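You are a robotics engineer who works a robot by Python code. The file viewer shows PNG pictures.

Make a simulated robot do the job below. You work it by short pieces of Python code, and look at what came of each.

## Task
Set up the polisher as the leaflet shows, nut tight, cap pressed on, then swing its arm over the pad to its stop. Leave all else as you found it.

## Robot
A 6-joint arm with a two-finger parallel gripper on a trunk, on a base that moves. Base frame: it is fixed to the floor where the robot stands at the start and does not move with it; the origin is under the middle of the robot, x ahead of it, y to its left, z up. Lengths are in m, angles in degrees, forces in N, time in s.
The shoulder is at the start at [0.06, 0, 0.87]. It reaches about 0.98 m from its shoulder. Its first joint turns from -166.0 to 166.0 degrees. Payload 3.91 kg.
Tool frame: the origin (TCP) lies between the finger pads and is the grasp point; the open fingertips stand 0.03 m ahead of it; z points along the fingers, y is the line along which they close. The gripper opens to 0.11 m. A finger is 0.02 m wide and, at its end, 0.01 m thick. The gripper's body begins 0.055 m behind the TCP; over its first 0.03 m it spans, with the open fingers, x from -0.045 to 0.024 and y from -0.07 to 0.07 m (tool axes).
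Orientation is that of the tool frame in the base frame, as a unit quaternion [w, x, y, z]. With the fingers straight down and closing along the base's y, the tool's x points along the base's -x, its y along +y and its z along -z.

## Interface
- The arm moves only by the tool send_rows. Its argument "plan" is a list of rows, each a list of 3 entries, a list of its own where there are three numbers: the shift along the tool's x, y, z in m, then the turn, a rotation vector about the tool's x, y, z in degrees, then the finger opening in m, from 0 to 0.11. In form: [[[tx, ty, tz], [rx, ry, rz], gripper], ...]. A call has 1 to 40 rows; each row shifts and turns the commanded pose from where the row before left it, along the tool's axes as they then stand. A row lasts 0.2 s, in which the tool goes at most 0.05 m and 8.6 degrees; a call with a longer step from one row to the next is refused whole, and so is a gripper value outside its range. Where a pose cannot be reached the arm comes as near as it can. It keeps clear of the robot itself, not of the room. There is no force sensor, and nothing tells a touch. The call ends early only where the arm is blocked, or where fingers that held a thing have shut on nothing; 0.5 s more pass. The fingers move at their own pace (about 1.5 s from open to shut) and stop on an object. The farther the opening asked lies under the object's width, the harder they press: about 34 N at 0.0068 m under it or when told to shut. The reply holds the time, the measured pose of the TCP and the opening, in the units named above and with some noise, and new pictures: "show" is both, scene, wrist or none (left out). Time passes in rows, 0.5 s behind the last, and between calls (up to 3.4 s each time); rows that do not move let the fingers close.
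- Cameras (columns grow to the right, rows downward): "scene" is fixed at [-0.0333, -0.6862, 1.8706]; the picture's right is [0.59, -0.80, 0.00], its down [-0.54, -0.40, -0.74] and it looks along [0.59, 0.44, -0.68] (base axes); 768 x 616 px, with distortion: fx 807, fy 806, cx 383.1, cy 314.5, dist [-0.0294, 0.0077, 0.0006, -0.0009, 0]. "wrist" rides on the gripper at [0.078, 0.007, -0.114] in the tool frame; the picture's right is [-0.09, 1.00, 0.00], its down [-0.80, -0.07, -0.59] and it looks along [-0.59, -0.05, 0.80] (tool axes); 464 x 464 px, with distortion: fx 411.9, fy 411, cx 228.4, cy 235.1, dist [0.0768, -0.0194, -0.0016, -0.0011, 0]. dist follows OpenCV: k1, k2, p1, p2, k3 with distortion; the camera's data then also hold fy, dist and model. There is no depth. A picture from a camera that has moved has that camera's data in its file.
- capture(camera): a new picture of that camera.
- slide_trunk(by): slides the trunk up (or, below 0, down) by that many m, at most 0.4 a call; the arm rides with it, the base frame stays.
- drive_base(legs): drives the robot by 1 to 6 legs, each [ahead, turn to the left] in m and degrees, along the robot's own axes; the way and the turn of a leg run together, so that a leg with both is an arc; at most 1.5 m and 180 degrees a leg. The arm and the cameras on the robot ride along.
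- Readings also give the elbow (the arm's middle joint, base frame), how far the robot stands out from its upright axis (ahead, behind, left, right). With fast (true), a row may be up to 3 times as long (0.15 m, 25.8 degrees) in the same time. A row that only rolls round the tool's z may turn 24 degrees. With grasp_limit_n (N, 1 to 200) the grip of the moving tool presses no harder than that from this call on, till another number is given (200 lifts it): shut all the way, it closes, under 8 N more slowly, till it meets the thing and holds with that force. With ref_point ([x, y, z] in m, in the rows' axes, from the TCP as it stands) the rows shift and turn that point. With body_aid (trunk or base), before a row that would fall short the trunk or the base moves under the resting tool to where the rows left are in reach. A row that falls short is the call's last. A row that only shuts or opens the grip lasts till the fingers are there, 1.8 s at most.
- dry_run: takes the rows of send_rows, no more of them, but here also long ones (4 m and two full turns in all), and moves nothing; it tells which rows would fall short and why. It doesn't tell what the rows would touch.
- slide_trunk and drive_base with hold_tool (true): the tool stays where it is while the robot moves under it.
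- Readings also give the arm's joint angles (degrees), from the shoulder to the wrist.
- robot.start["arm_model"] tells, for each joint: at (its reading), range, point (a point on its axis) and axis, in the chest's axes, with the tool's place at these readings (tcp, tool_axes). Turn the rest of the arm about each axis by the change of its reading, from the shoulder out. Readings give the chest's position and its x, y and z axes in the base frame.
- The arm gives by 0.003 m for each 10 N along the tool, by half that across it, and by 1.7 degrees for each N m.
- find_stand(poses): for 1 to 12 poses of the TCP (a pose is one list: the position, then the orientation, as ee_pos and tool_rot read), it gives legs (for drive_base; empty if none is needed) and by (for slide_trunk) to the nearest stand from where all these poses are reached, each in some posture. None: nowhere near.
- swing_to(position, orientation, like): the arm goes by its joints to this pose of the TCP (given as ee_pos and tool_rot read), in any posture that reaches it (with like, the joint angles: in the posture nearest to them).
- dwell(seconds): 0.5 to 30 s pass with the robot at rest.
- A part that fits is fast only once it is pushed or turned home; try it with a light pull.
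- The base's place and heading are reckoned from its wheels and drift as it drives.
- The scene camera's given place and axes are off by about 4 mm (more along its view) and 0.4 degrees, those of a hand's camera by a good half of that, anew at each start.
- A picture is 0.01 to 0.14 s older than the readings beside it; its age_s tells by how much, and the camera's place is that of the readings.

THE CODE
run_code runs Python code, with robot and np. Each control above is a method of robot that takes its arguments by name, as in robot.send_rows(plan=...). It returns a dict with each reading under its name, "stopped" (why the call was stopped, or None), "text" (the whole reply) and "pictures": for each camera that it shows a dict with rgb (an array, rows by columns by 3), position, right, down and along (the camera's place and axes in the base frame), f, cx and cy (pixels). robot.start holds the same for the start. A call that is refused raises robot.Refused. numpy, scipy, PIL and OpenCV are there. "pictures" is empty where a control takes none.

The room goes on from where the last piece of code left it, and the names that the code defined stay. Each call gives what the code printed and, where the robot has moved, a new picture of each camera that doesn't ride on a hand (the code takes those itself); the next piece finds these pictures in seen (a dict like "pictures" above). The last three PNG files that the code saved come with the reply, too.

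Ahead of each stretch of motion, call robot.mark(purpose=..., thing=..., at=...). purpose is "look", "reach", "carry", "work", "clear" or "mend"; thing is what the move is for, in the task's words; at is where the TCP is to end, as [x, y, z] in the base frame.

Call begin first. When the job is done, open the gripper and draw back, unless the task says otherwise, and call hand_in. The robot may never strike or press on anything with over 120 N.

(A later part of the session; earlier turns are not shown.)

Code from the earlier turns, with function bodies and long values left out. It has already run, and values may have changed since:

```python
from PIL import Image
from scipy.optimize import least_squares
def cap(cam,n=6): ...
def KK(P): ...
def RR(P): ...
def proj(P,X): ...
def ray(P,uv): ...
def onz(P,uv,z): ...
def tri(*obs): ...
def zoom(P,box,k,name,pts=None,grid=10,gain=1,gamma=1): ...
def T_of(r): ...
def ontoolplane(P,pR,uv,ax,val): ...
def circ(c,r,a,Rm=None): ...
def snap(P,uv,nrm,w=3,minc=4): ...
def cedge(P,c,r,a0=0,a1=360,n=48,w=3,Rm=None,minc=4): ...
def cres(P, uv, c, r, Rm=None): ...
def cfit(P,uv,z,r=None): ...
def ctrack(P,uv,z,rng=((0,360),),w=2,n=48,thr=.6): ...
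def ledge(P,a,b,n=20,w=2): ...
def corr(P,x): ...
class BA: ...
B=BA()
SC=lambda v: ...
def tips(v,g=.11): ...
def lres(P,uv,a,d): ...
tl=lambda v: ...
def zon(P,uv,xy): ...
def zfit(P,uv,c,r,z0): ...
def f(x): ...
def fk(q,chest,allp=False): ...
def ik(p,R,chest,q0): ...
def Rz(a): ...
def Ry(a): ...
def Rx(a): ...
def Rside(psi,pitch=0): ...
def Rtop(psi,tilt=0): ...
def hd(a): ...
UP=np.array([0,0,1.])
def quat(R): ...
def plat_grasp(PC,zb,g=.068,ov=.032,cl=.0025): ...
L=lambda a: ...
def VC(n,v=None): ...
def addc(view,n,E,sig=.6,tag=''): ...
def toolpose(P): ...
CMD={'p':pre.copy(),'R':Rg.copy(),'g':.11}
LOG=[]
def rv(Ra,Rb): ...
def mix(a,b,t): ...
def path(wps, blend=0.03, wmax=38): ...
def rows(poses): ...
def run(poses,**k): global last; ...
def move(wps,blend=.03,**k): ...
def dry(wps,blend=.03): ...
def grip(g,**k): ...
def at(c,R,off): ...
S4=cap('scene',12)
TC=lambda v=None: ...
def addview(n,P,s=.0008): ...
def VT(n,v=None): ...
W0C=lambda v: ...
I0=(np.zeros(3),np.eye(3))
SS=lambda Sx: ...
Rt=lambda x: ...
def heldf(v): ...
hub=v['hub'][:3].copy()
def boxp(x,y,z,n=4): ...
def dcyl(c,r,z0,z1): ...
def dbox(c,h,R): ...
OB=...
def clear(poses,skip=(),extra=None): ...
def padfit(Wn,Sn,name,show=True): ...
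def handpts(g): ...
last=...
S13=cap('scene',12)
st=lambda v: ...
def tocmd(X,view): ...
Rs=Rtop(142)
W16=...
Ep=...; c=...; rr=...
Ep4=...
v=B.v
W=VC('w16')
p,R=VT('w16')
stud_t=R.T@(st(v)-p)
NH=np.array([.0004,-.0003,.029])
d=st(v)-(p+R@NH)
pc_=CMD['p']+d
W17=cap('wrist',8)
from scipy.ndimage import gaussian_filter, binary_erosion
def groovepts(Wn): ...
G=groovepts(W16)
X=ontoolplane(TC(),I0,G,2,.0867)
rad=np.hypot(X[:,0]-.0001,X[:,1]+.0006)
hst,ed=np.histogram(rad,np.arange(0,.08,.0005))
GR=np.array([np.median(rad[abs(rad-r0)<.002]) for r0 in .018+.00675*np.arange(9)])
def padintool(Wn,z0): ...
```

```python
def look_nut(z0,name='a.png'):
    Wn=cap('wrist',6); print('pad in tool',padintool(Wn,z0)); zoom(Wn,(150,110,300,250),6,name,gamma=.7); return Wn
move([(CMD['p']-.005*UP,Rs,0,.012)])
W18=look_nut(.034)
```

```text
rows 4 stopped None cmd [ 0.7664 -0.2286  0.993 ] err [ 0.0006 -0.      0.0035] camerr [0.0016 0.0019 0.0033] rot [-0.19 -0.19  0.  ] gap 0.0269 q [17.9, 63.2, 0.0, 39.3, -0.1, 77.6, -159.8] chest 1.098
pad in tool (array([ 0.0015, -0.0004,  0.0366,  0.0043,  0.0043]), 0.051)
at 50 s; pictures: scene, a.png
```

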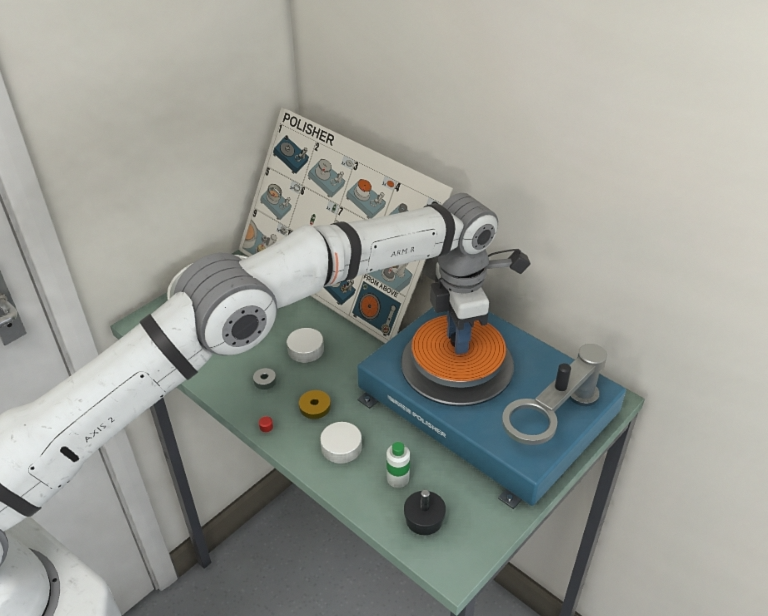

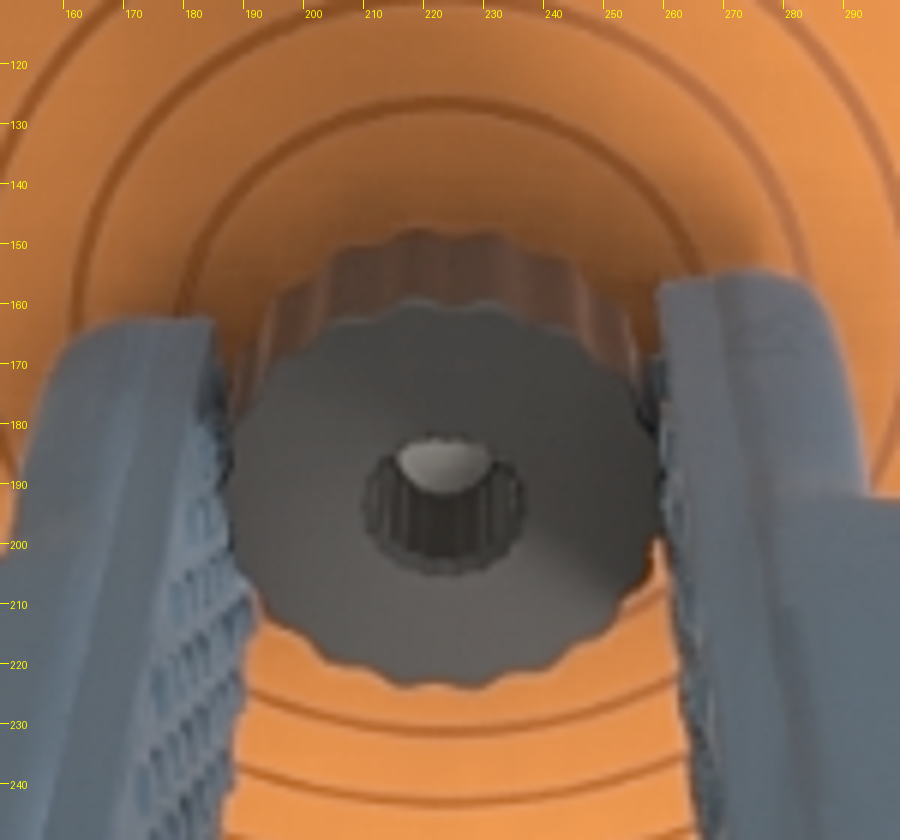

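```python
def twist(deg,dz=0,g=None,step=16):
    n=int(np.ceil(abs(deg)/step))+1; wt=np.ones(n); wt[0]=wt[-1]=.5; t=np.cumsum(wt)/wt.sum(); g=CMD['g'] if g is None else g
    return [(CMD['p']-dz*s*UP,CMD['R']@Rz(deg*s),g) for s in t]
robot.mark(purpose='work',thing='nut',at=[.7664,-.2286,.989])
run(twist(180,.0003))
W19=look_nut(.035)
```

```text
rows 13 stopped None cmd [ 0.7664 -0.2286  0.9927] err [ 0.0029 -0.0017  0.0032] camerr [ 0.0043 -0.0013  0.0039] rot [-0.01 -1.   -0.14] gap 0.0269 q [17.9, 62.6, 0.0, 40.3, -0.4, 76.1, 20.1] chest 1.0966
pad in tool (array([0.0005, 0.0001, 0.0358, 0.0007, 0.0195]), 0.05)
at 53 s; pictures: scene, a.png
```

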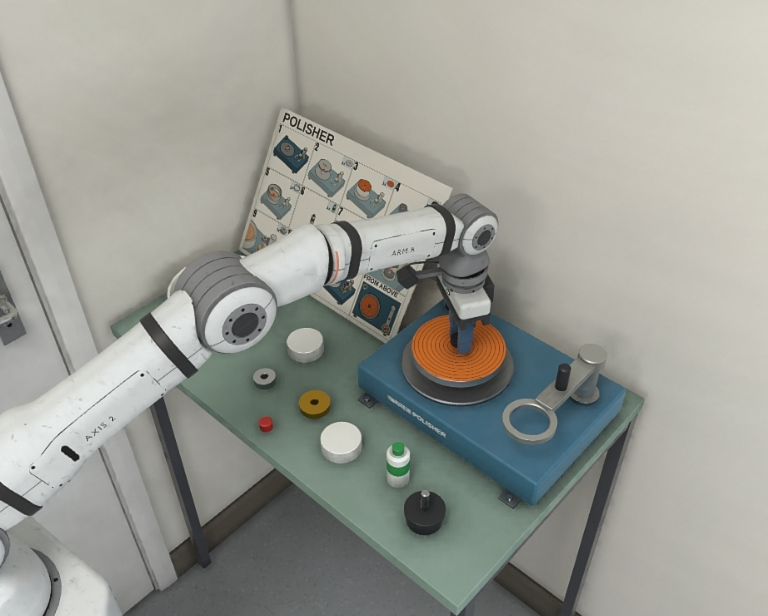

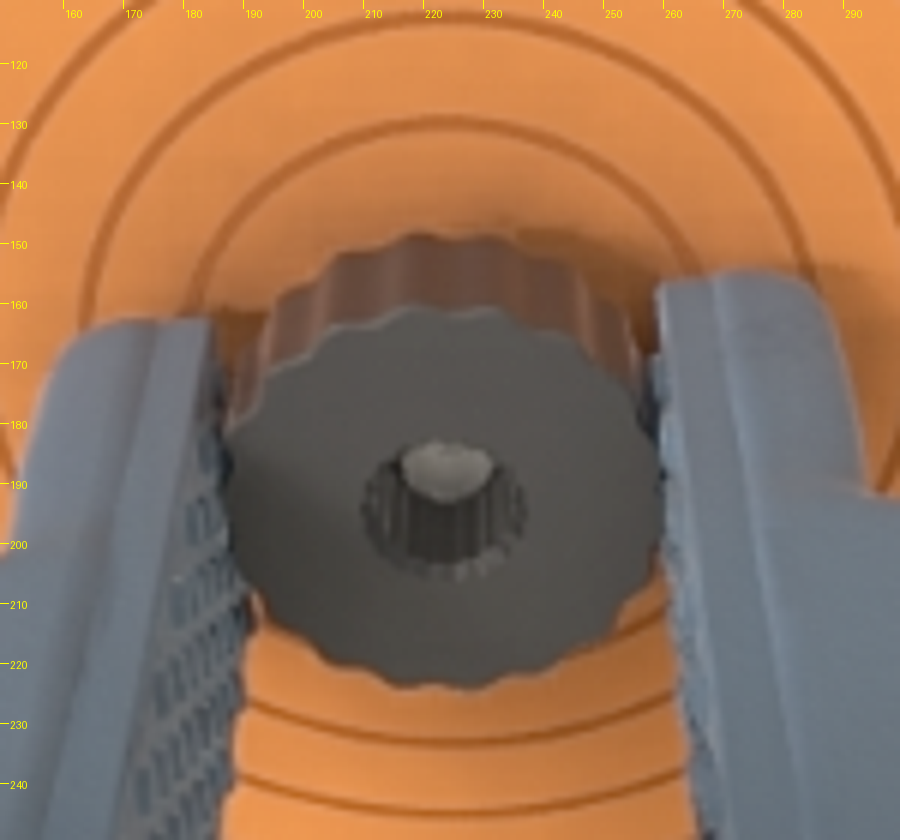

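```python
AX=np.array([.7675,-.2294])
def twist2(deg,z1,off=0.,g=None,step=20):
    n=int(np.ceil(abs(deg)/step))+1; wt=np.ones(n); wt[0]=wt[-1]=.5; t=np.cumsum(wt)/wt.sum(); g=CMD['g'] if g is None else g; out=[]
    e0=CMD['p']-(np.r_[AX,CMD['p'][2]]-CMD['R']@[off,0,0])
    for i,s in enumerate(t):
        R=CMD['R']@Rz(deg*s); out.append((np.r_[AX,CMD['p'][2]+(z1-CMD['p'][2])*s]-R@[off,0,0]+e0*max(0,1-(i+1)/2),R,g))
    return out
try:
    run(twist2(146,.9928,.001))
except robot.Refused as e:
    print('refused',e); run(twist2(146,.9928,.001,step=8.5))
W20=look_nut(.035)
```

```text
rows 9 stopped None cmd [ 0.7665 -0.2293  0.9928] err [-0.0007  0.001   0.0011] camerr [-0.0002  0.0008  0.0028] rot [-0.09 -0.13 -0.13] gap 0.0269 q [17.9, 63.2, 0.0, 39.5, -0.1, 77.4, 166.1] chest 1.0984
pad in tool (array([ 0.0014, -0.    ,  0.0353,  0.0035,  0.0056]), 0.052)
at 55 s; pictures: scene, a.png
```

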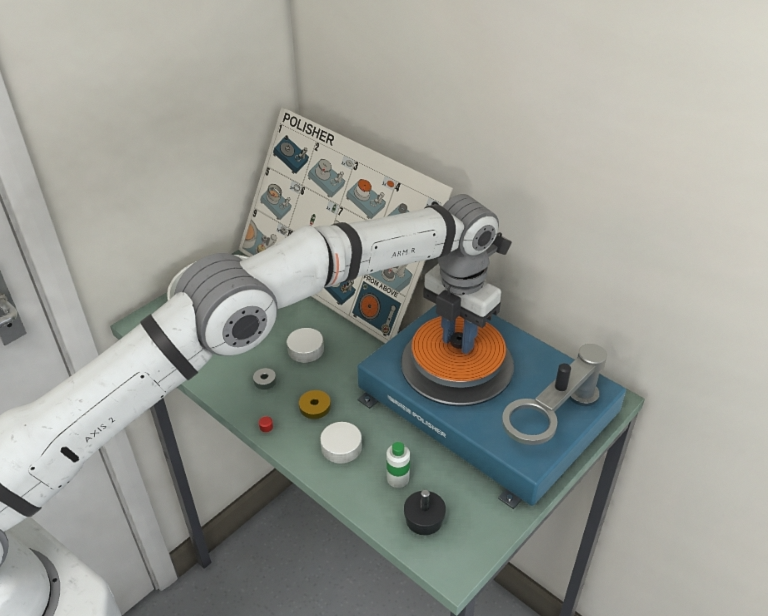

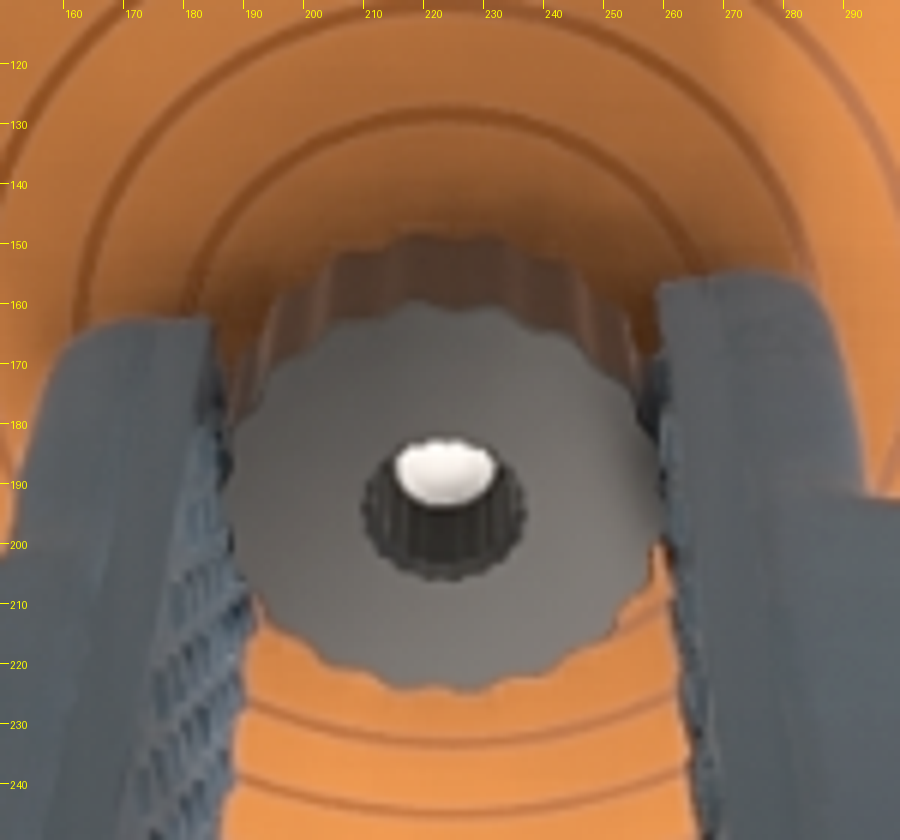

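```python
def stroke(z0,deg=330,back=330):
    ps=[(CMD['p'],CMD['R'],.036)]+twist2(-back,z0,0,.036,step=23.9)
    run(ps+[(ps[-1][0],ps[-1][1],0.)])
    Wa=cap('wrist',4); a=padintool(Wa,z0-.96)
    if last['stopped']: return
    run(twist2(deg,z0-.00125*deg/360,0,0.,step=20))
    Wb=cap('wrist',4); print('pad in tool',a,padintool(Wb,z0-.961))
    im=Image.new('RGB',(1500,700)); im.paste(zoom(Wa,(150,110,300,250),5,None,gamma=.7),(0,0)); im.paste(zoom(Wb,(150,110,300,250),5,None,gamma=.7),(750,0)); return im
stroke(.994).save('a.png')
```

```text
rows 17 stopped None cmd [ 0.7675 -0.2294  0.994 ] err [-0.0002 -0.001   0.0011] camerr [ 0.0007  0.0014 -0.0001] rot [-0.29 -0.12 -0.34] gap 0.0266 q [17.9, 63.4, 0.0, 39.2, -0.1, 77.4, -164.2] chest 1.0973
rows 18 stopped None cmd [ 0.7675 -0.2294  0.9929] err [ 0.0001 -0.0002 -0.0001] camerr [ 0.0008  0.0014 -0.0003] rot [-0.28 -0.01  0.07] gap 0.0266 q [17.9, 63.3, 0.0, 39.7, -0.2, 76.9, 166.2] chest 1.0973
pad in tool (array([-0.0001, -0.0003,  0.0337,  0.0045,  0.0032]), 0.05) (array([-0.0001, -0.    ,  0.0325,  0.0047,  0.0025]), 0.053)
at 64 s; pictures: scene, a.png
```

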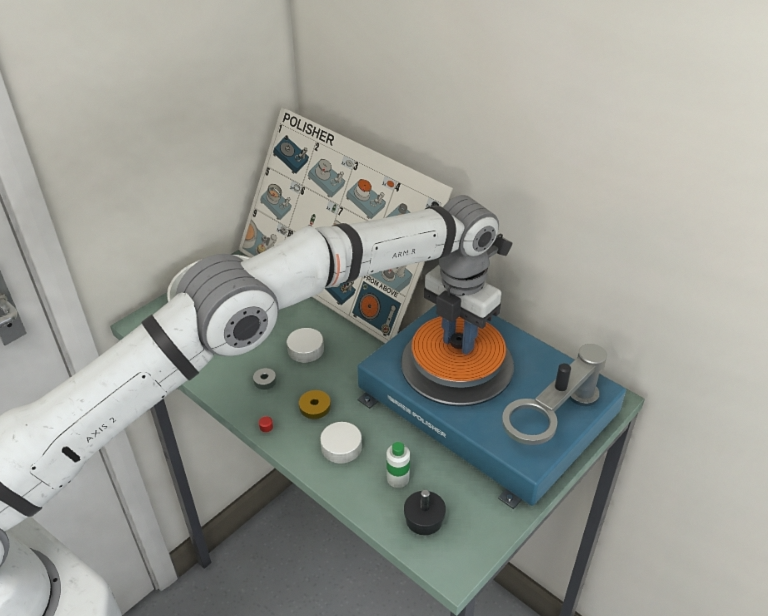

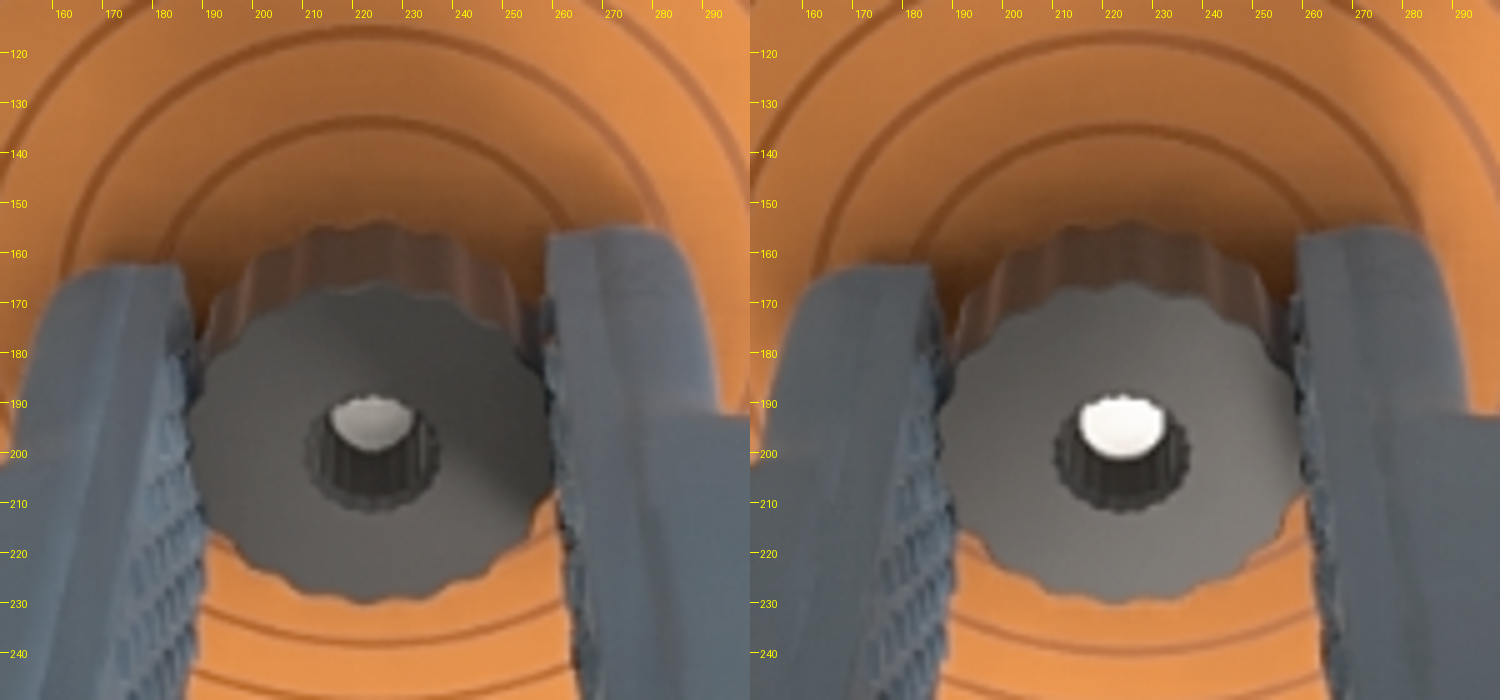

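```python
ims=[]
for z0 in (.9932,.9925,.992):
    ims.append(stroke(z0))
    if last['stopped'] or abs(rv(CMD['R'],LOG[-1][5])[2])>.4: break
for i,im in enumerate(ims): im.save('abc'[i]+'.png')
```

```text
rows 17 stopped None cmd [ 0.7675 -0.2294  0.9932] err [-0.0002  0.0006  0.0012] camerr [-0.0004  0.0008 -0.001 ] rot [ 0.01 -0.18 -0.32] gap 0.0257 q [18.0, 63.4, 0.0, 39.2, 0.2, 77.5, -164.3] chest 1.0973
rows 18 stopped None cmd [ 0.7675 -0.2294  0.9921] err [0.001  0.001  0.0009] camerr [0.0002 0.0013 0.0012] rot [ 0.16 -0.3   0.18] gap 0.0257 q [18.0, 63.6, 0.0, 39.0, 0.0, 77.6, 166.2] chest 1.0973
pad in tool (array([ 0.0002, -0.0003,  0.0337, -0.0002,  0.0055]), 0.051) (array([ 0.0002,  0.    ,  0.0325, -0.0001,  0.0059]), 0.054)
rows 17 stopped None cmd [ 0.7675 -0.2294  0.9925] err [-0.0004  0.0004 -0.0005] camerr [ 0.0003  0.0014 -0.0017] rot [ 0.06 -0.05 -0.37] gap 0.026 q [18.0, 63.2, 0.0, 40.0, 0.1, 76.6, -164.2] chest 1.0973
rows 18 stopped None cmd [ 0.7675 -0.2294  0.9914] err [ 0.0008 -0.0005  0.0004] camerr [ 0.0005  0.0008 -0.0002] rot [ 0.04 -0.09  0.01] gap 0.0258 q [18.0, 63.6, 0.0, 39.3, 0.1, 77.1, 166.0] chest 1.0973
pad in tool (array([-0.0005, -0.0008,  0.0309, -0.0011,  0.0011]), 0.048) (array([-0.0012,  0.0004,  0.0309,  0.0005,  0.0025]), 0.051)
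rows 17 stopped None cmd [ 0.7675 -0.2294  0.992 ] err [ 0.0004 -0.0001 -0.0002] camerr [ 0.0022  0.0017 -0.0013] rot [ 0.05  0.   -0.22] gap 0.0264 q [17.9, 63.5, 0.0, 39.6, 0.0, 76.9, -164.1] chest 1.0973
rows 18 stopped None cmd [ 0.7675 -0.2294  0.9909] err [-0.001   0.0005  0.0001] camerr [ 0.0012  0.0005 -0.0003] rot [-0.05 -0.   -1.28] gap 0.0267 q [18.0, 63.4, 0.0, 39.8, 0.0, 76.7, 164.8] chest 1.0983
pad in tool (array([-0.0004, -0.0007,  0.0309,  0.0017,  0.0016]), 0.048) (array([ 0.0003, -0.0002,  0.0308,  0.0023,  0.001 ]), 0.053)
at 90 s; pictures: scene, a.png, b.png, c.png
```

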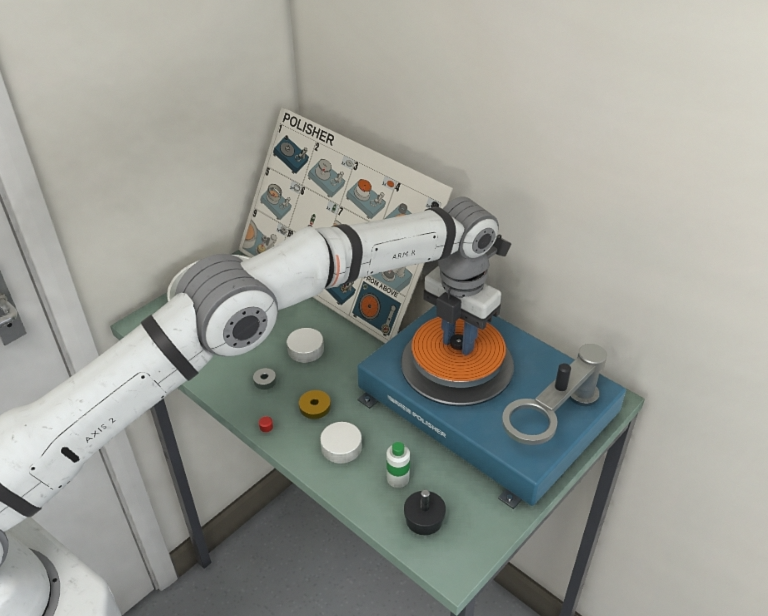

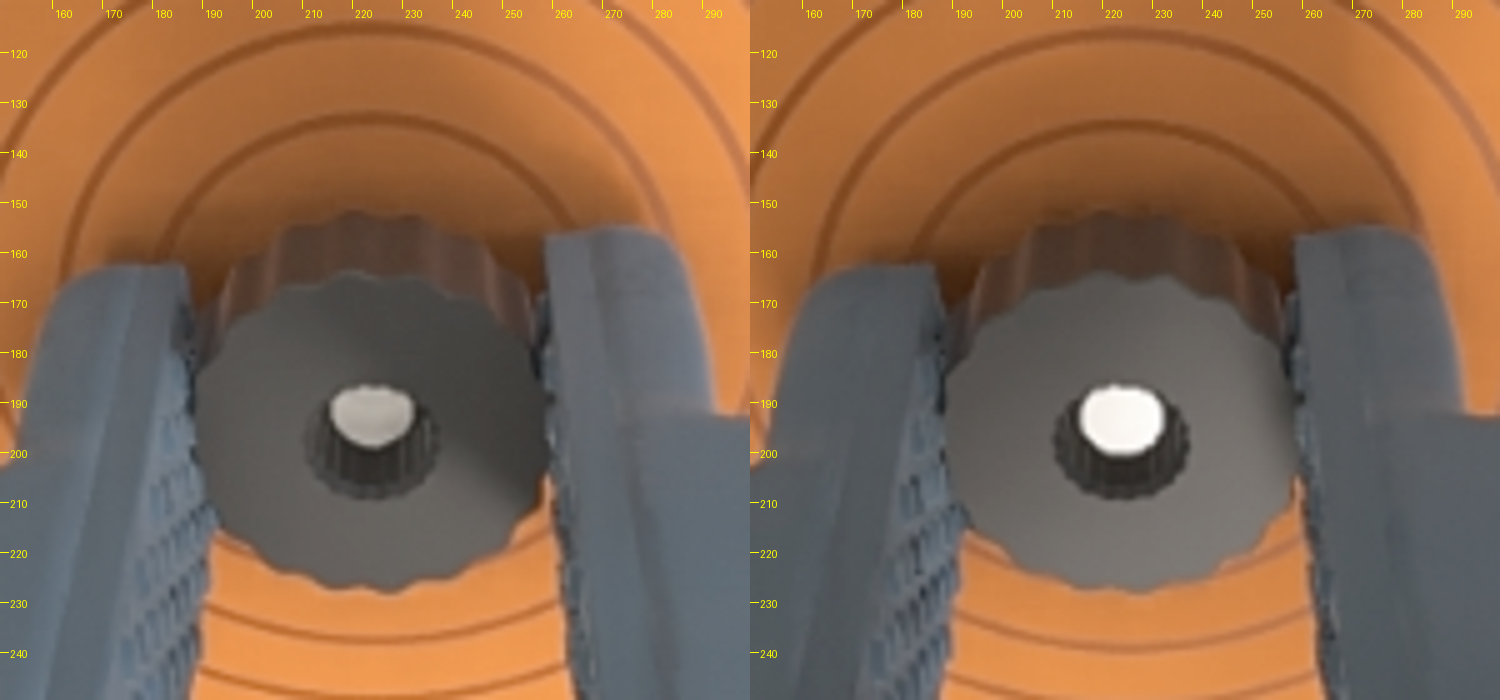

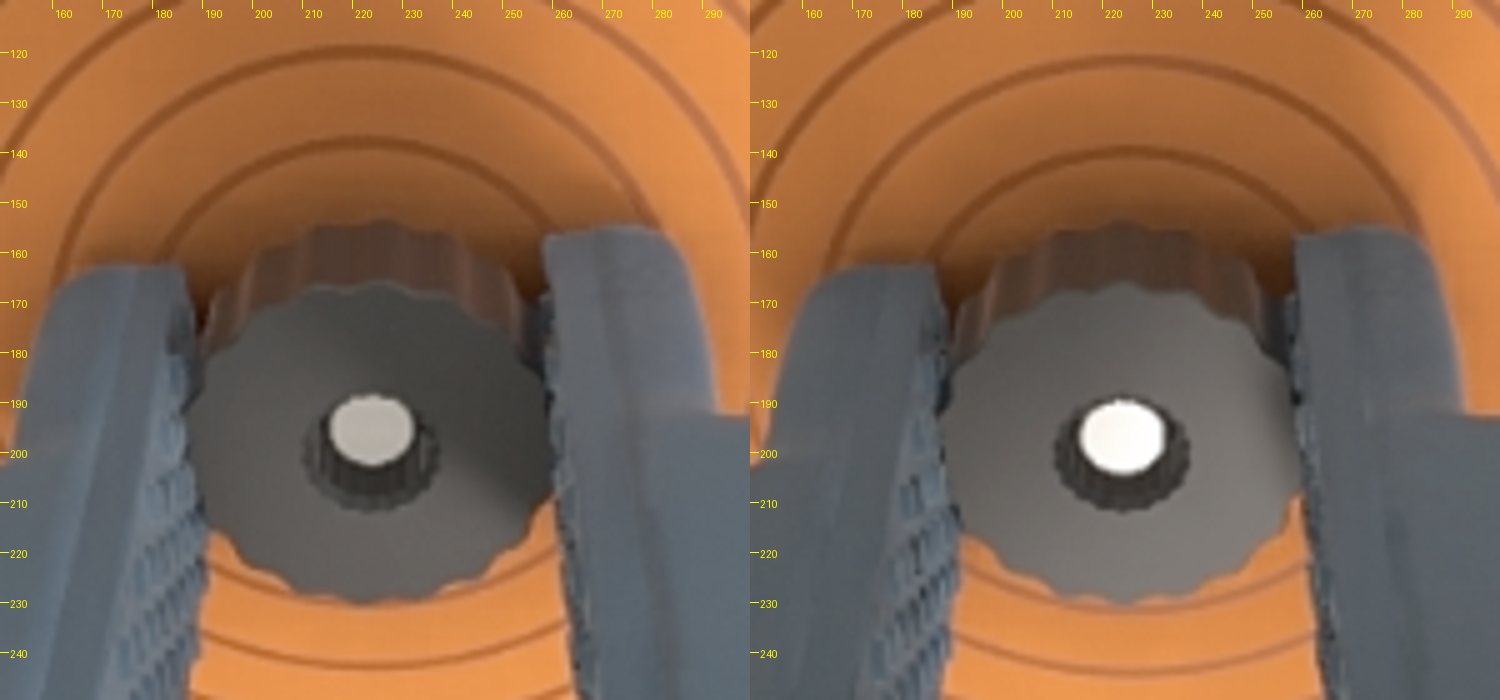

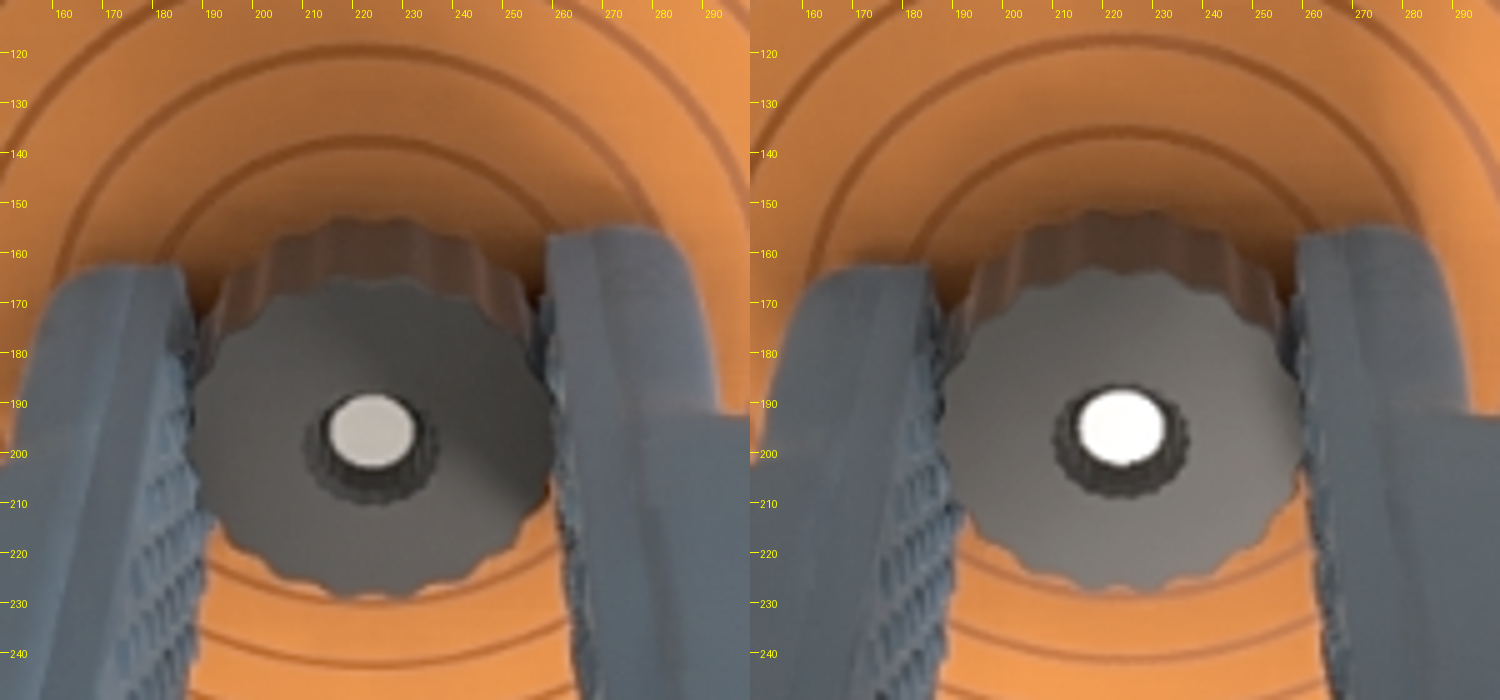

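```python
W21=cap('wrist',10); S21=cap('scene',12)
print(rv(CMD['R'],toolpose(W21)[1]),toolpose(W21)[0]-CMD['p'],padintool(W21,.031))
def nutmeas(Wn,pz):
    T={**TC(),'rgb':Wn['rgb']}; x,_=padintool(Wn,pz); zs=x[2]-.0121
    c=np.array([x[0],0,zs]);
    for w in (3,1.3):
        E=cedge(T,c,.0033,0,360,36,w); c,r,e=cfit(T,E,zs)
    # lobes of the far outline, on a trial top plane
    out=[]
    a=np.arange(128,233,1.); zt=zs-.001
    E=cedge(T,[c[0],c[1],zt],.0136,128,233,105,4)
    o=least_squares(lambda z:cres(T,E,[c[0],c[1],z[0]],.0137),[zt],x_scale=.001,loss='soft_l1')
    X=ontoolplane(T,I0,E,2,o.x[0])-c; an=np.arctan2(X[:,1],X[:,0]); rr=np.hypot(X[:,0],X[:,1]); rr-=np.polyval(np.polyfit(np.unwrap(an),rr,2),np.unwrap(an))
    f=(rr*np.exp(18j*an)).mean()
    print('pad',x[:3],'stud',c,round(r,4),'nut top over pad',round(x[2]-o.x[0],4),'lobe phase',round(np.degrees(np.angle(f))/18,1),'amp',[round(abs((rr*np.exp(1j*k*an)).mean())*1e3,3) for k in (16,18,20)])
for Wn,z in ((W18,.036),(W19,.036),(W20,.035),(W21,.031)): nutmeas(Wn,z)
print(ontoolplane(TC(),I0,[(218,151.3),(218,163)],0,.0139))
zoom(W21,(150,110,300,250),8,'a.png',gamma=.6); zoom(S21,(430,310,490,365),18,'b.png',gamma=.6,grid=5)
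```

```text
[-0.0484 -0.0031 -1.2779] [ 0.0012  0.0005 -0.0003] (array([ 0.0003, -0.0002,  0.0309,  0.0022,  0.0009]), 0.052)
Traceback (most recent call last):
  File "code43", line 13, in <lambda>
    o=least_squares(lambda z:cres(T,E,[c[0],c[1],z[0]],.0137),[zt],x_scale=.001,loss='soft_l1')
                             ~~~~^^^^^^^^^^^^^^^^^^^^^^^^^^^^
  File "code5", line 30, in cres
    e=f(uv); g=np.hypot(f(uv+[.1,0])-e,f(uv+[0,.1])-e)*10; return e/g
  File "code5", line 29, in f
    d=ray(P,u)@Rm; X=o+d*(-o[2]/d[:,2])[:,None]; return np.linalg.norm(X[:,:2],axis=1)-r
      ~~~^^^^^
  File "code2", line 20, in ray
    n=cv2.undistortPoints(uv.reshape(-1,1,2),KK(P),np.array(P['dist'],float)).reshape(-1,2)
      ~~~~~~~~~~~~~~~~~~~^^^^^^^^^^^^^^^^^^^^^^^^^^^^^^^^^^^^^^^^^^^^^^^^^^^^
cv2.error: OpenCV(4.12.0) /io/opencv/modules/calib3d/src/undistort.dispatch.cpp:347: error: (-215:Assertion failed) CV_IS_MAT(_src) && CV_IS_MAT(_dst) && (_src->rows == 1 || _src->cols == 1) && (_dst->rows == 1 || _dst->cols == 1) && _src->cols + _src->rows - 1 == _dst->rows + _dst->cols - 1 && (CV_MAT_TYPE(_src->type) == CV_32FC2 || CV_MAT_TYPE(_src->type) == CV_64FC2) && (CV_MAT_TYPE(_dst->type) == CV_32FC2 || CV_MAT_TYPE(_dst->type) == CV_64FC2) in function 'cvUndistortPointsInternal'
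at 90 s; pictures: none, as the robot has not moved
```

```python
nutmeas(W21,.031)
print(ontoolplane(TC(),I0,[(218,151.3),(218,163)],0,.0139))
# earlier crops, put back into full frames
def uncrop(im,k):
    a=np.array(im.crop((750*k,0,750*k+750,700)).resize((150,140),Image.BOX)).astype(float)/255
    Q=dict(W21); Q['rgb']=W21['rgb'].copy(); Q['rgb'][110:250,150:300]=(a**(1/.7)*255).astype(np.uint8); return Q
def nm2(Wn,x0=0.):
    T={**TC(),'rgb':Wn['rgb']}; c=np.array([x0,0,.0165])
    for w in (4,2.5):
        E=np.vstack([cedge(T,c,.0136,128,233,105,w)]); o=least_squares(lambda z:cres(T,E,[x0,z[0],z[1]],.0137),c[1:],x_scale=.001,loss='soft_l1'); c=np.r_[x0,o.x]
    X=ontoolplane(T,I0,E,2,c[2])-c; an=np.unwrap(np.arctan2(X[:,1],X[:,0])); rr=np.hypot(X[:,0],X[:,1]); rr-=np.polyval(np.polyfit(an,rr,2),an)
    s=c+[0,0,.0025]
    for w in (3,1.3):
        E=cedge(T,s,.0033,110,250,24,w); o=least_squares(lambda z:cres(T,E,[x0,z[0],z[1]],.0032),s[1:],x_scale=.001,loss='soft_l1'); s=np.r_[x0,o.x]
    print('nut top',c,'stud below top',round(s[2]-c[2],4),'phase',round(np.degrees(np.angle((rr*np.exp(18j*an)).mean()))/18,1))
for im in ims:
    for k in (0,1): nm2(uncrop(im,k))
zoom(W21,(150,110,300,250),8,'a.png',gamma=.6); zoom(S21,(430,310,490,365),18,'b.png',gamma=.6,grid=5)
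```

```text
pad [ 0.0003 -0.0002  0.0309] stud [-0.0002 -0.0001  0.0188] 0.0031 nut top over pad 0.0136 lobe phase -4.2 amp [np.float64(0.138), np.float64(0.201), np.float64(0.133)]
[[ 0.0139 -0.001   0.0265]
 [ 0.0139 -0.0008  0.017 ]]
nut top [ 0.     -0.      0.0168] stud below top 0.0046 phase -0.3
nut top [ 0.     -0.0001  0.0167] stud below top 0.0035 phase -1.4
nut top [ 0.     -0.0003  0.015 ] stud below top 0.0037 phase 7.5
nut top [ 0.     -0.      0.0155] stud below top 0.002 phase 5.0
nut top [ 0.     -0.0001  0.0162] stud below top 0.0022 phase -4.6
nut top [0.     0.     0.0171] stud below top 0.0017 phase -3.2
at 90 s; pictures: a.png, b.png
```

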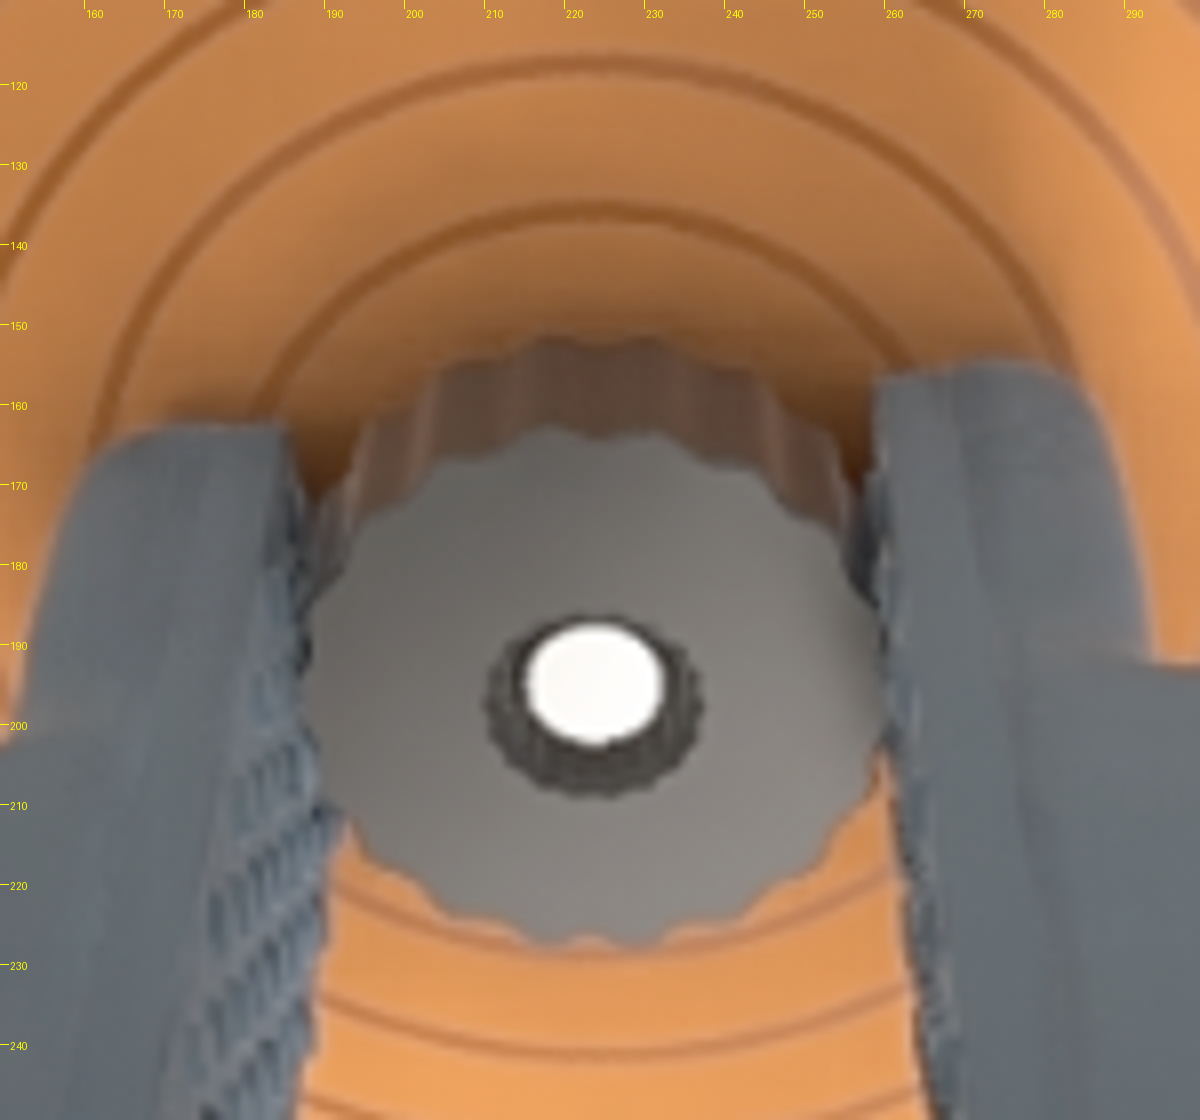

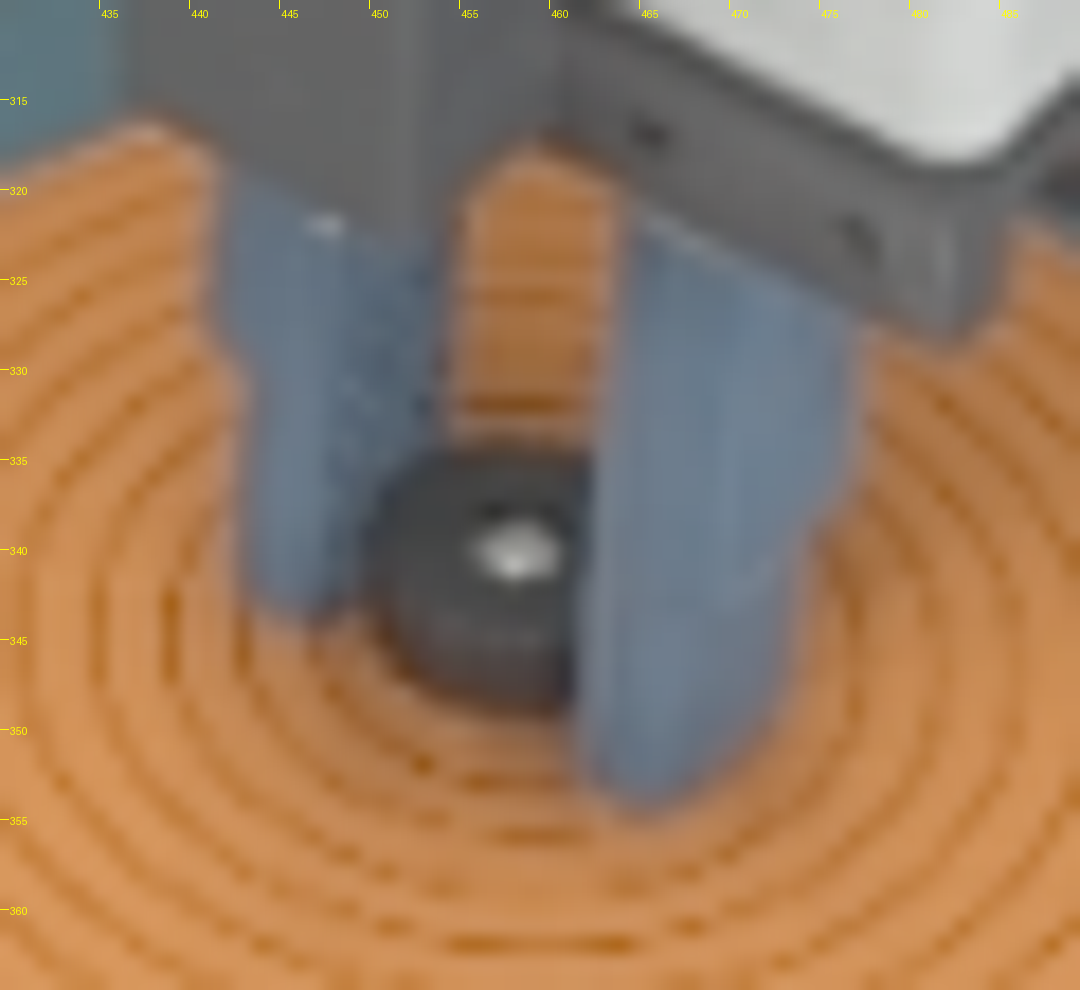

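```python
def regrip(z0,back=330):
    ps=[(CMD['p'],CMD['R'],.036)]+twist2(-back,z0,0,.036,step=23.9)
    for i in range(1,len(ps)): ps[i][0][2]=min(z0,CMD['p'][2]+.0015*i)
    run(ps+[(ps[-1][0],ps[-1][1],0.)])
    Wa=cap('wrist',6); print(padintool(Wa,z0-.96)); nm2(Wa); return Wa
def turn(deg,step=20):
    run(twist2(deg,CMD['p'][2]-.00125*deg/360,0,0.,step=step))
    Wb=cap('wrist',6); print(padintool(Wb,CMD['p'][2]-.96)); nm2(Wb); return Wb
def pair(*Ws):
    im=Image.new('RGB',(600*len(Ws),560))
    for i,w in enumerate(Ws): im.paste(zoom(w,(150,110,300,250),4,None,gamma=.7),(600*i,0))
    im.save('a.png')
Wa=regrip(.9945); Wb=turn(30); pair(Wa,Wb)
```

```text
rows 17 stopped None cmd [ 0.7675 -0.2294  0.9945] err [ 0.0008  0.0002 -0.002 ] camerr [ 0.0005  0.003  -0.0022] rot [-0.18 -0.07 -0.3 ] gap 0.0257 q [17.9, 63.4, 0.0, 39.5, -0.2, 77.1, -164.1] chest 1.0976
(array([-0.0004, -0.0005,  0.0318,  0.0044,  0.0013]), 0.049)
nut top [ 0.     -0.0001  0.0171] stud below top 0.0015 phase 5.3
rows 3 stopped None cmd [ 0.7675 -0.2294  0.9944] err [ 0.001   0.0001 -0.0021] camerr [ 0.0014  0.0012 -0.0027] rot [-0.13 -0.05 -0.19] gap 0.0259 q [17.9, 63.6, 0.0, 39.1, -0.1, 77.3, -134.0] chest 1.0976
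(array([-0.0009, -0.0007,  0.0316,  0.0043,  0.0017]), 0.049)
nut top [ 0.     -0.      0.0167] stud below top 0.0015 phase -4.3
at 96 s; pictures: scene, a.png
```

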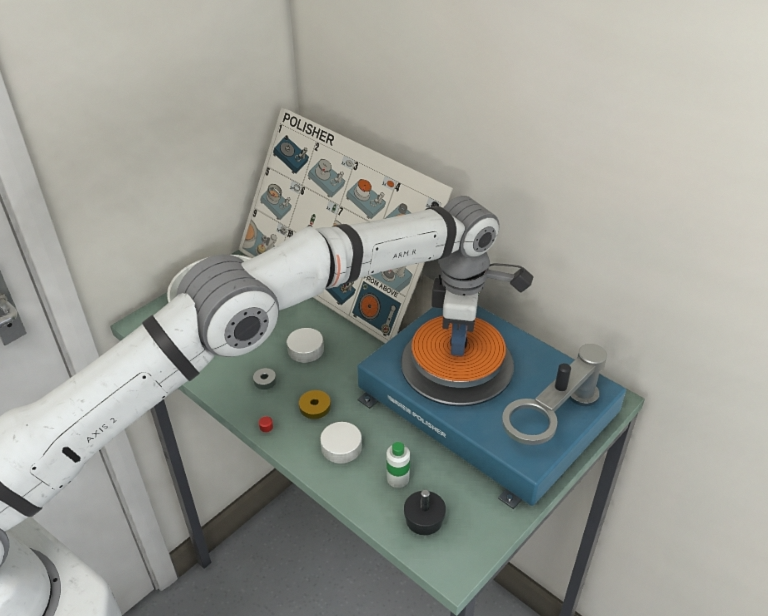

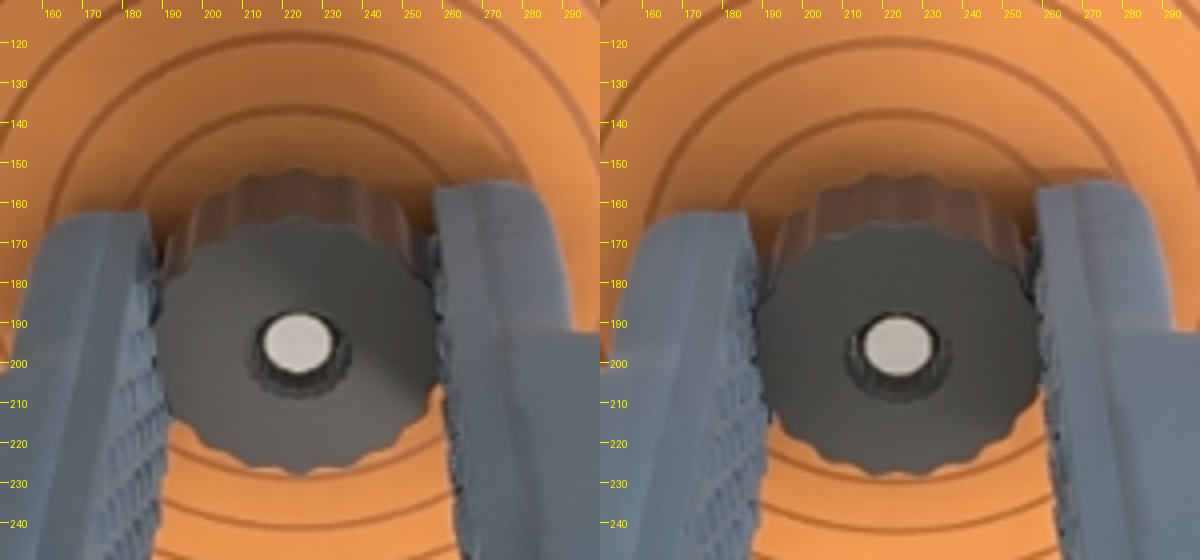

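```python
print('bore far edge, top and bottom',ontoolplane(TC(),I0,[(223.3,202.7),(223.5,187)],0,.001-.0041))
W=VC('w13'); print('table under ring',zfit(W,[(10,204),(60,196),(90,179)],B.v['ring'],.092,.86),zfit(W,[(140.5,85),(133,25)],B.v['ring'],.096,.86))
Wc=turn(7); pair(Wb,Wc); zoom(W16,(200,172,248,212),22,'b.png',gamma=.5,grid=5)
```

```text
bore far edge, top and bottom [[-0.0031 -0.0006  0.0182]
 [-0.0031 -0.0007  0.0301]]
table under ring 0.8624 0.8607
rows 2 stopped None cmd [ 0.7675 -0.2294  0.9944] err [ 0.001   0.0002 -0.0021] camerr [ 0.0018  0.0022 -0.0025] rot [ 0.04 -0.15 -0.92] gap 0.0259 q [18.0, 63.4, 0.0, 39.5, 0.0, 77.0, -127.9] chest 1.0976
(array([-0.0007, -0.0007,  0.0316,  0.0016,  0.0021]), 0.048)
nut top [ 0.     -0.0001  0.0168] stud below top 0.0016 phase 9.4
at 96 s; pictures: scene, a.png, b.png
```

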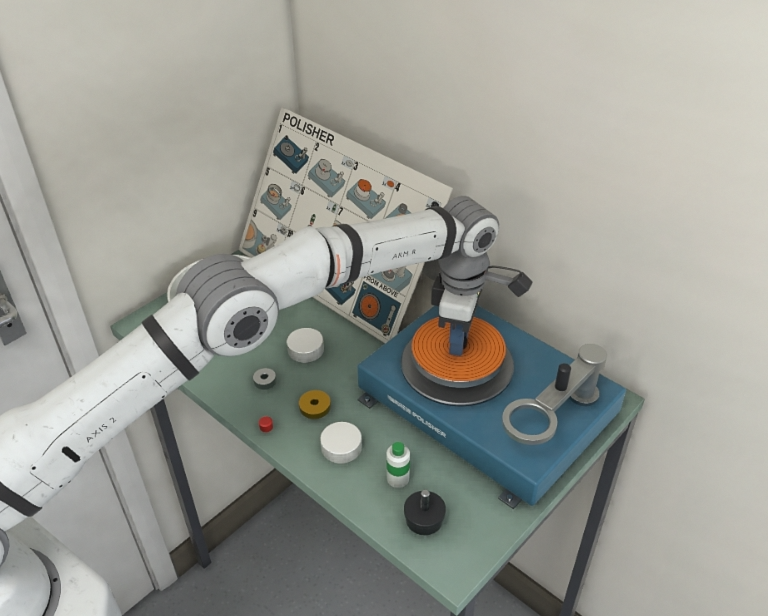

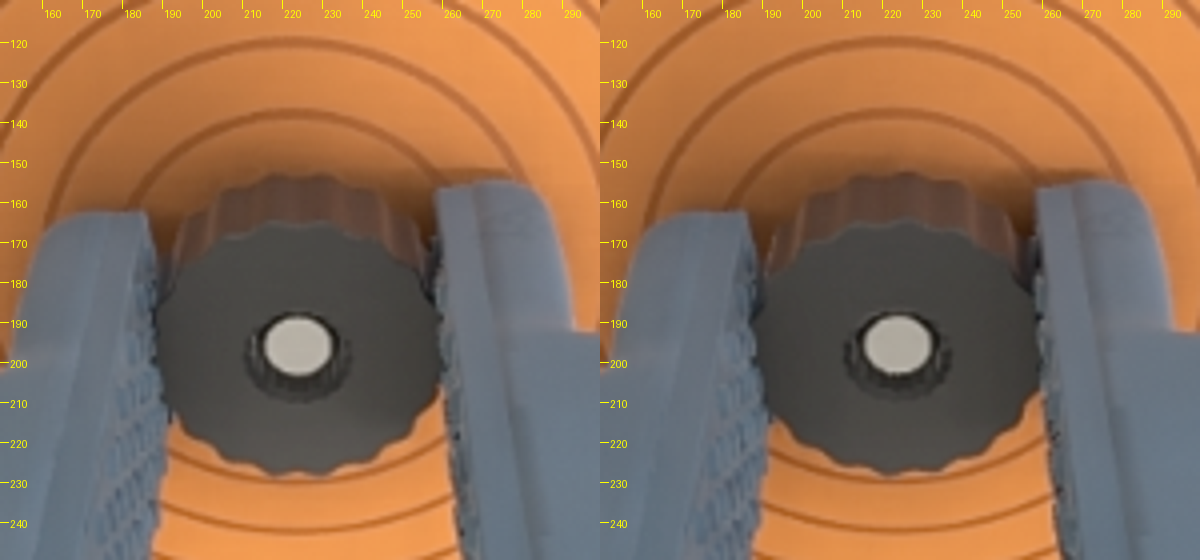

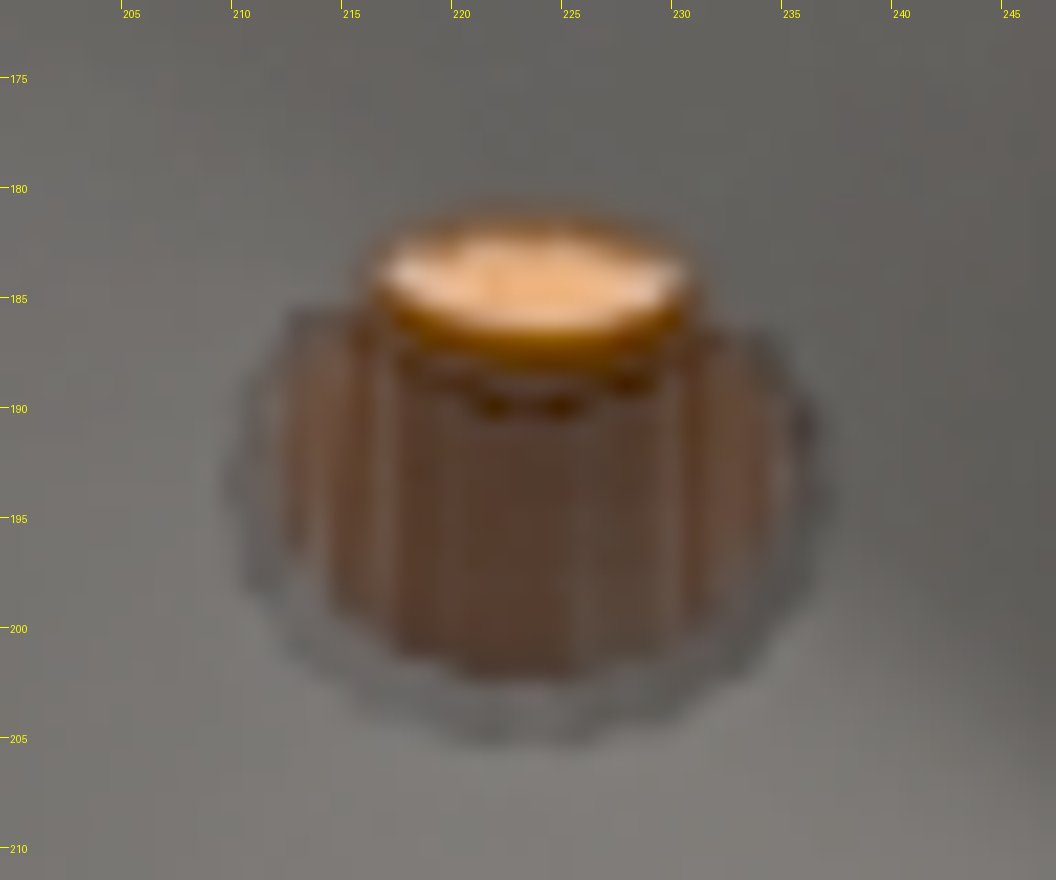

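```python
v=B.v; ringc=v['ring'][:3].copy(); OB['ring']=dcyl(ringc,.096,.86,.912); OB['stud']=dcyl(hub,.014,.94,.975)
Rr=Rtop(97); pgr=ringc+.094*Rr[:,1]+np.array([-.001,-.001,.003])
robot.mark(purpose='clear',thing='nut',at=L(CMD['p']+.04*UP))
grip(.036)
robot.mark(purpose='reach',thing='splash ring',at=L(pgr))
wp=[(CMD['p']+.045*UP,CMD['R'],.036,.1),(pgr+[0,-.02,.10],Rr,.03,.25),(pgr+.045*UP,Rr,.03,.1)]
clear(path(wp,[.02,.04])); move(wp,[.02,.04])
W22=cap('wrist',8); addview('w22',W22); W=VC('w22'); S22=cap('scene',10)
zoom(W22,(0,0,464,320),3,'a.png',grid=20,pts=np.vstack([proj(W,circ(ringc,r_,np.arange(120,260,3))) for r_ in (.092,.096)])); zoom(S22,(400,290,520,410),9,'b.png')
```

```text
rows 1 stopped None cmd [ 0.7675 -0.2294  0.9944] err [ 0.0005  0.0003 -0.0023] camerr [ 0.002   0.001  -0.0025] rot [-0.03 -0.16 -0.13] gap 0.0359 q [18.0, 63.6, 0.0, 39.2, 0.0, 77.2, -127.1] chest 1.0976
clearance {'platen': (0.0143, 0), 'stud': (0.0034, 0), 'ring': (0.0197, 14)} of 15
rows 15 stopped None cmd [0.5894 0.2202 0.9597] err [-0.      0.0005 -0.0022] camerr [ 0.0008  0.0018 -0.0022] rot [-0.03  0.17 -0.06] gap 0.0299 q [-22.7, 38.3, 0.0, 95.0, -0.2, 46.7, -74.2] chest 1.0976
at 100 s; pictures: scene, a.png, b.png
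```

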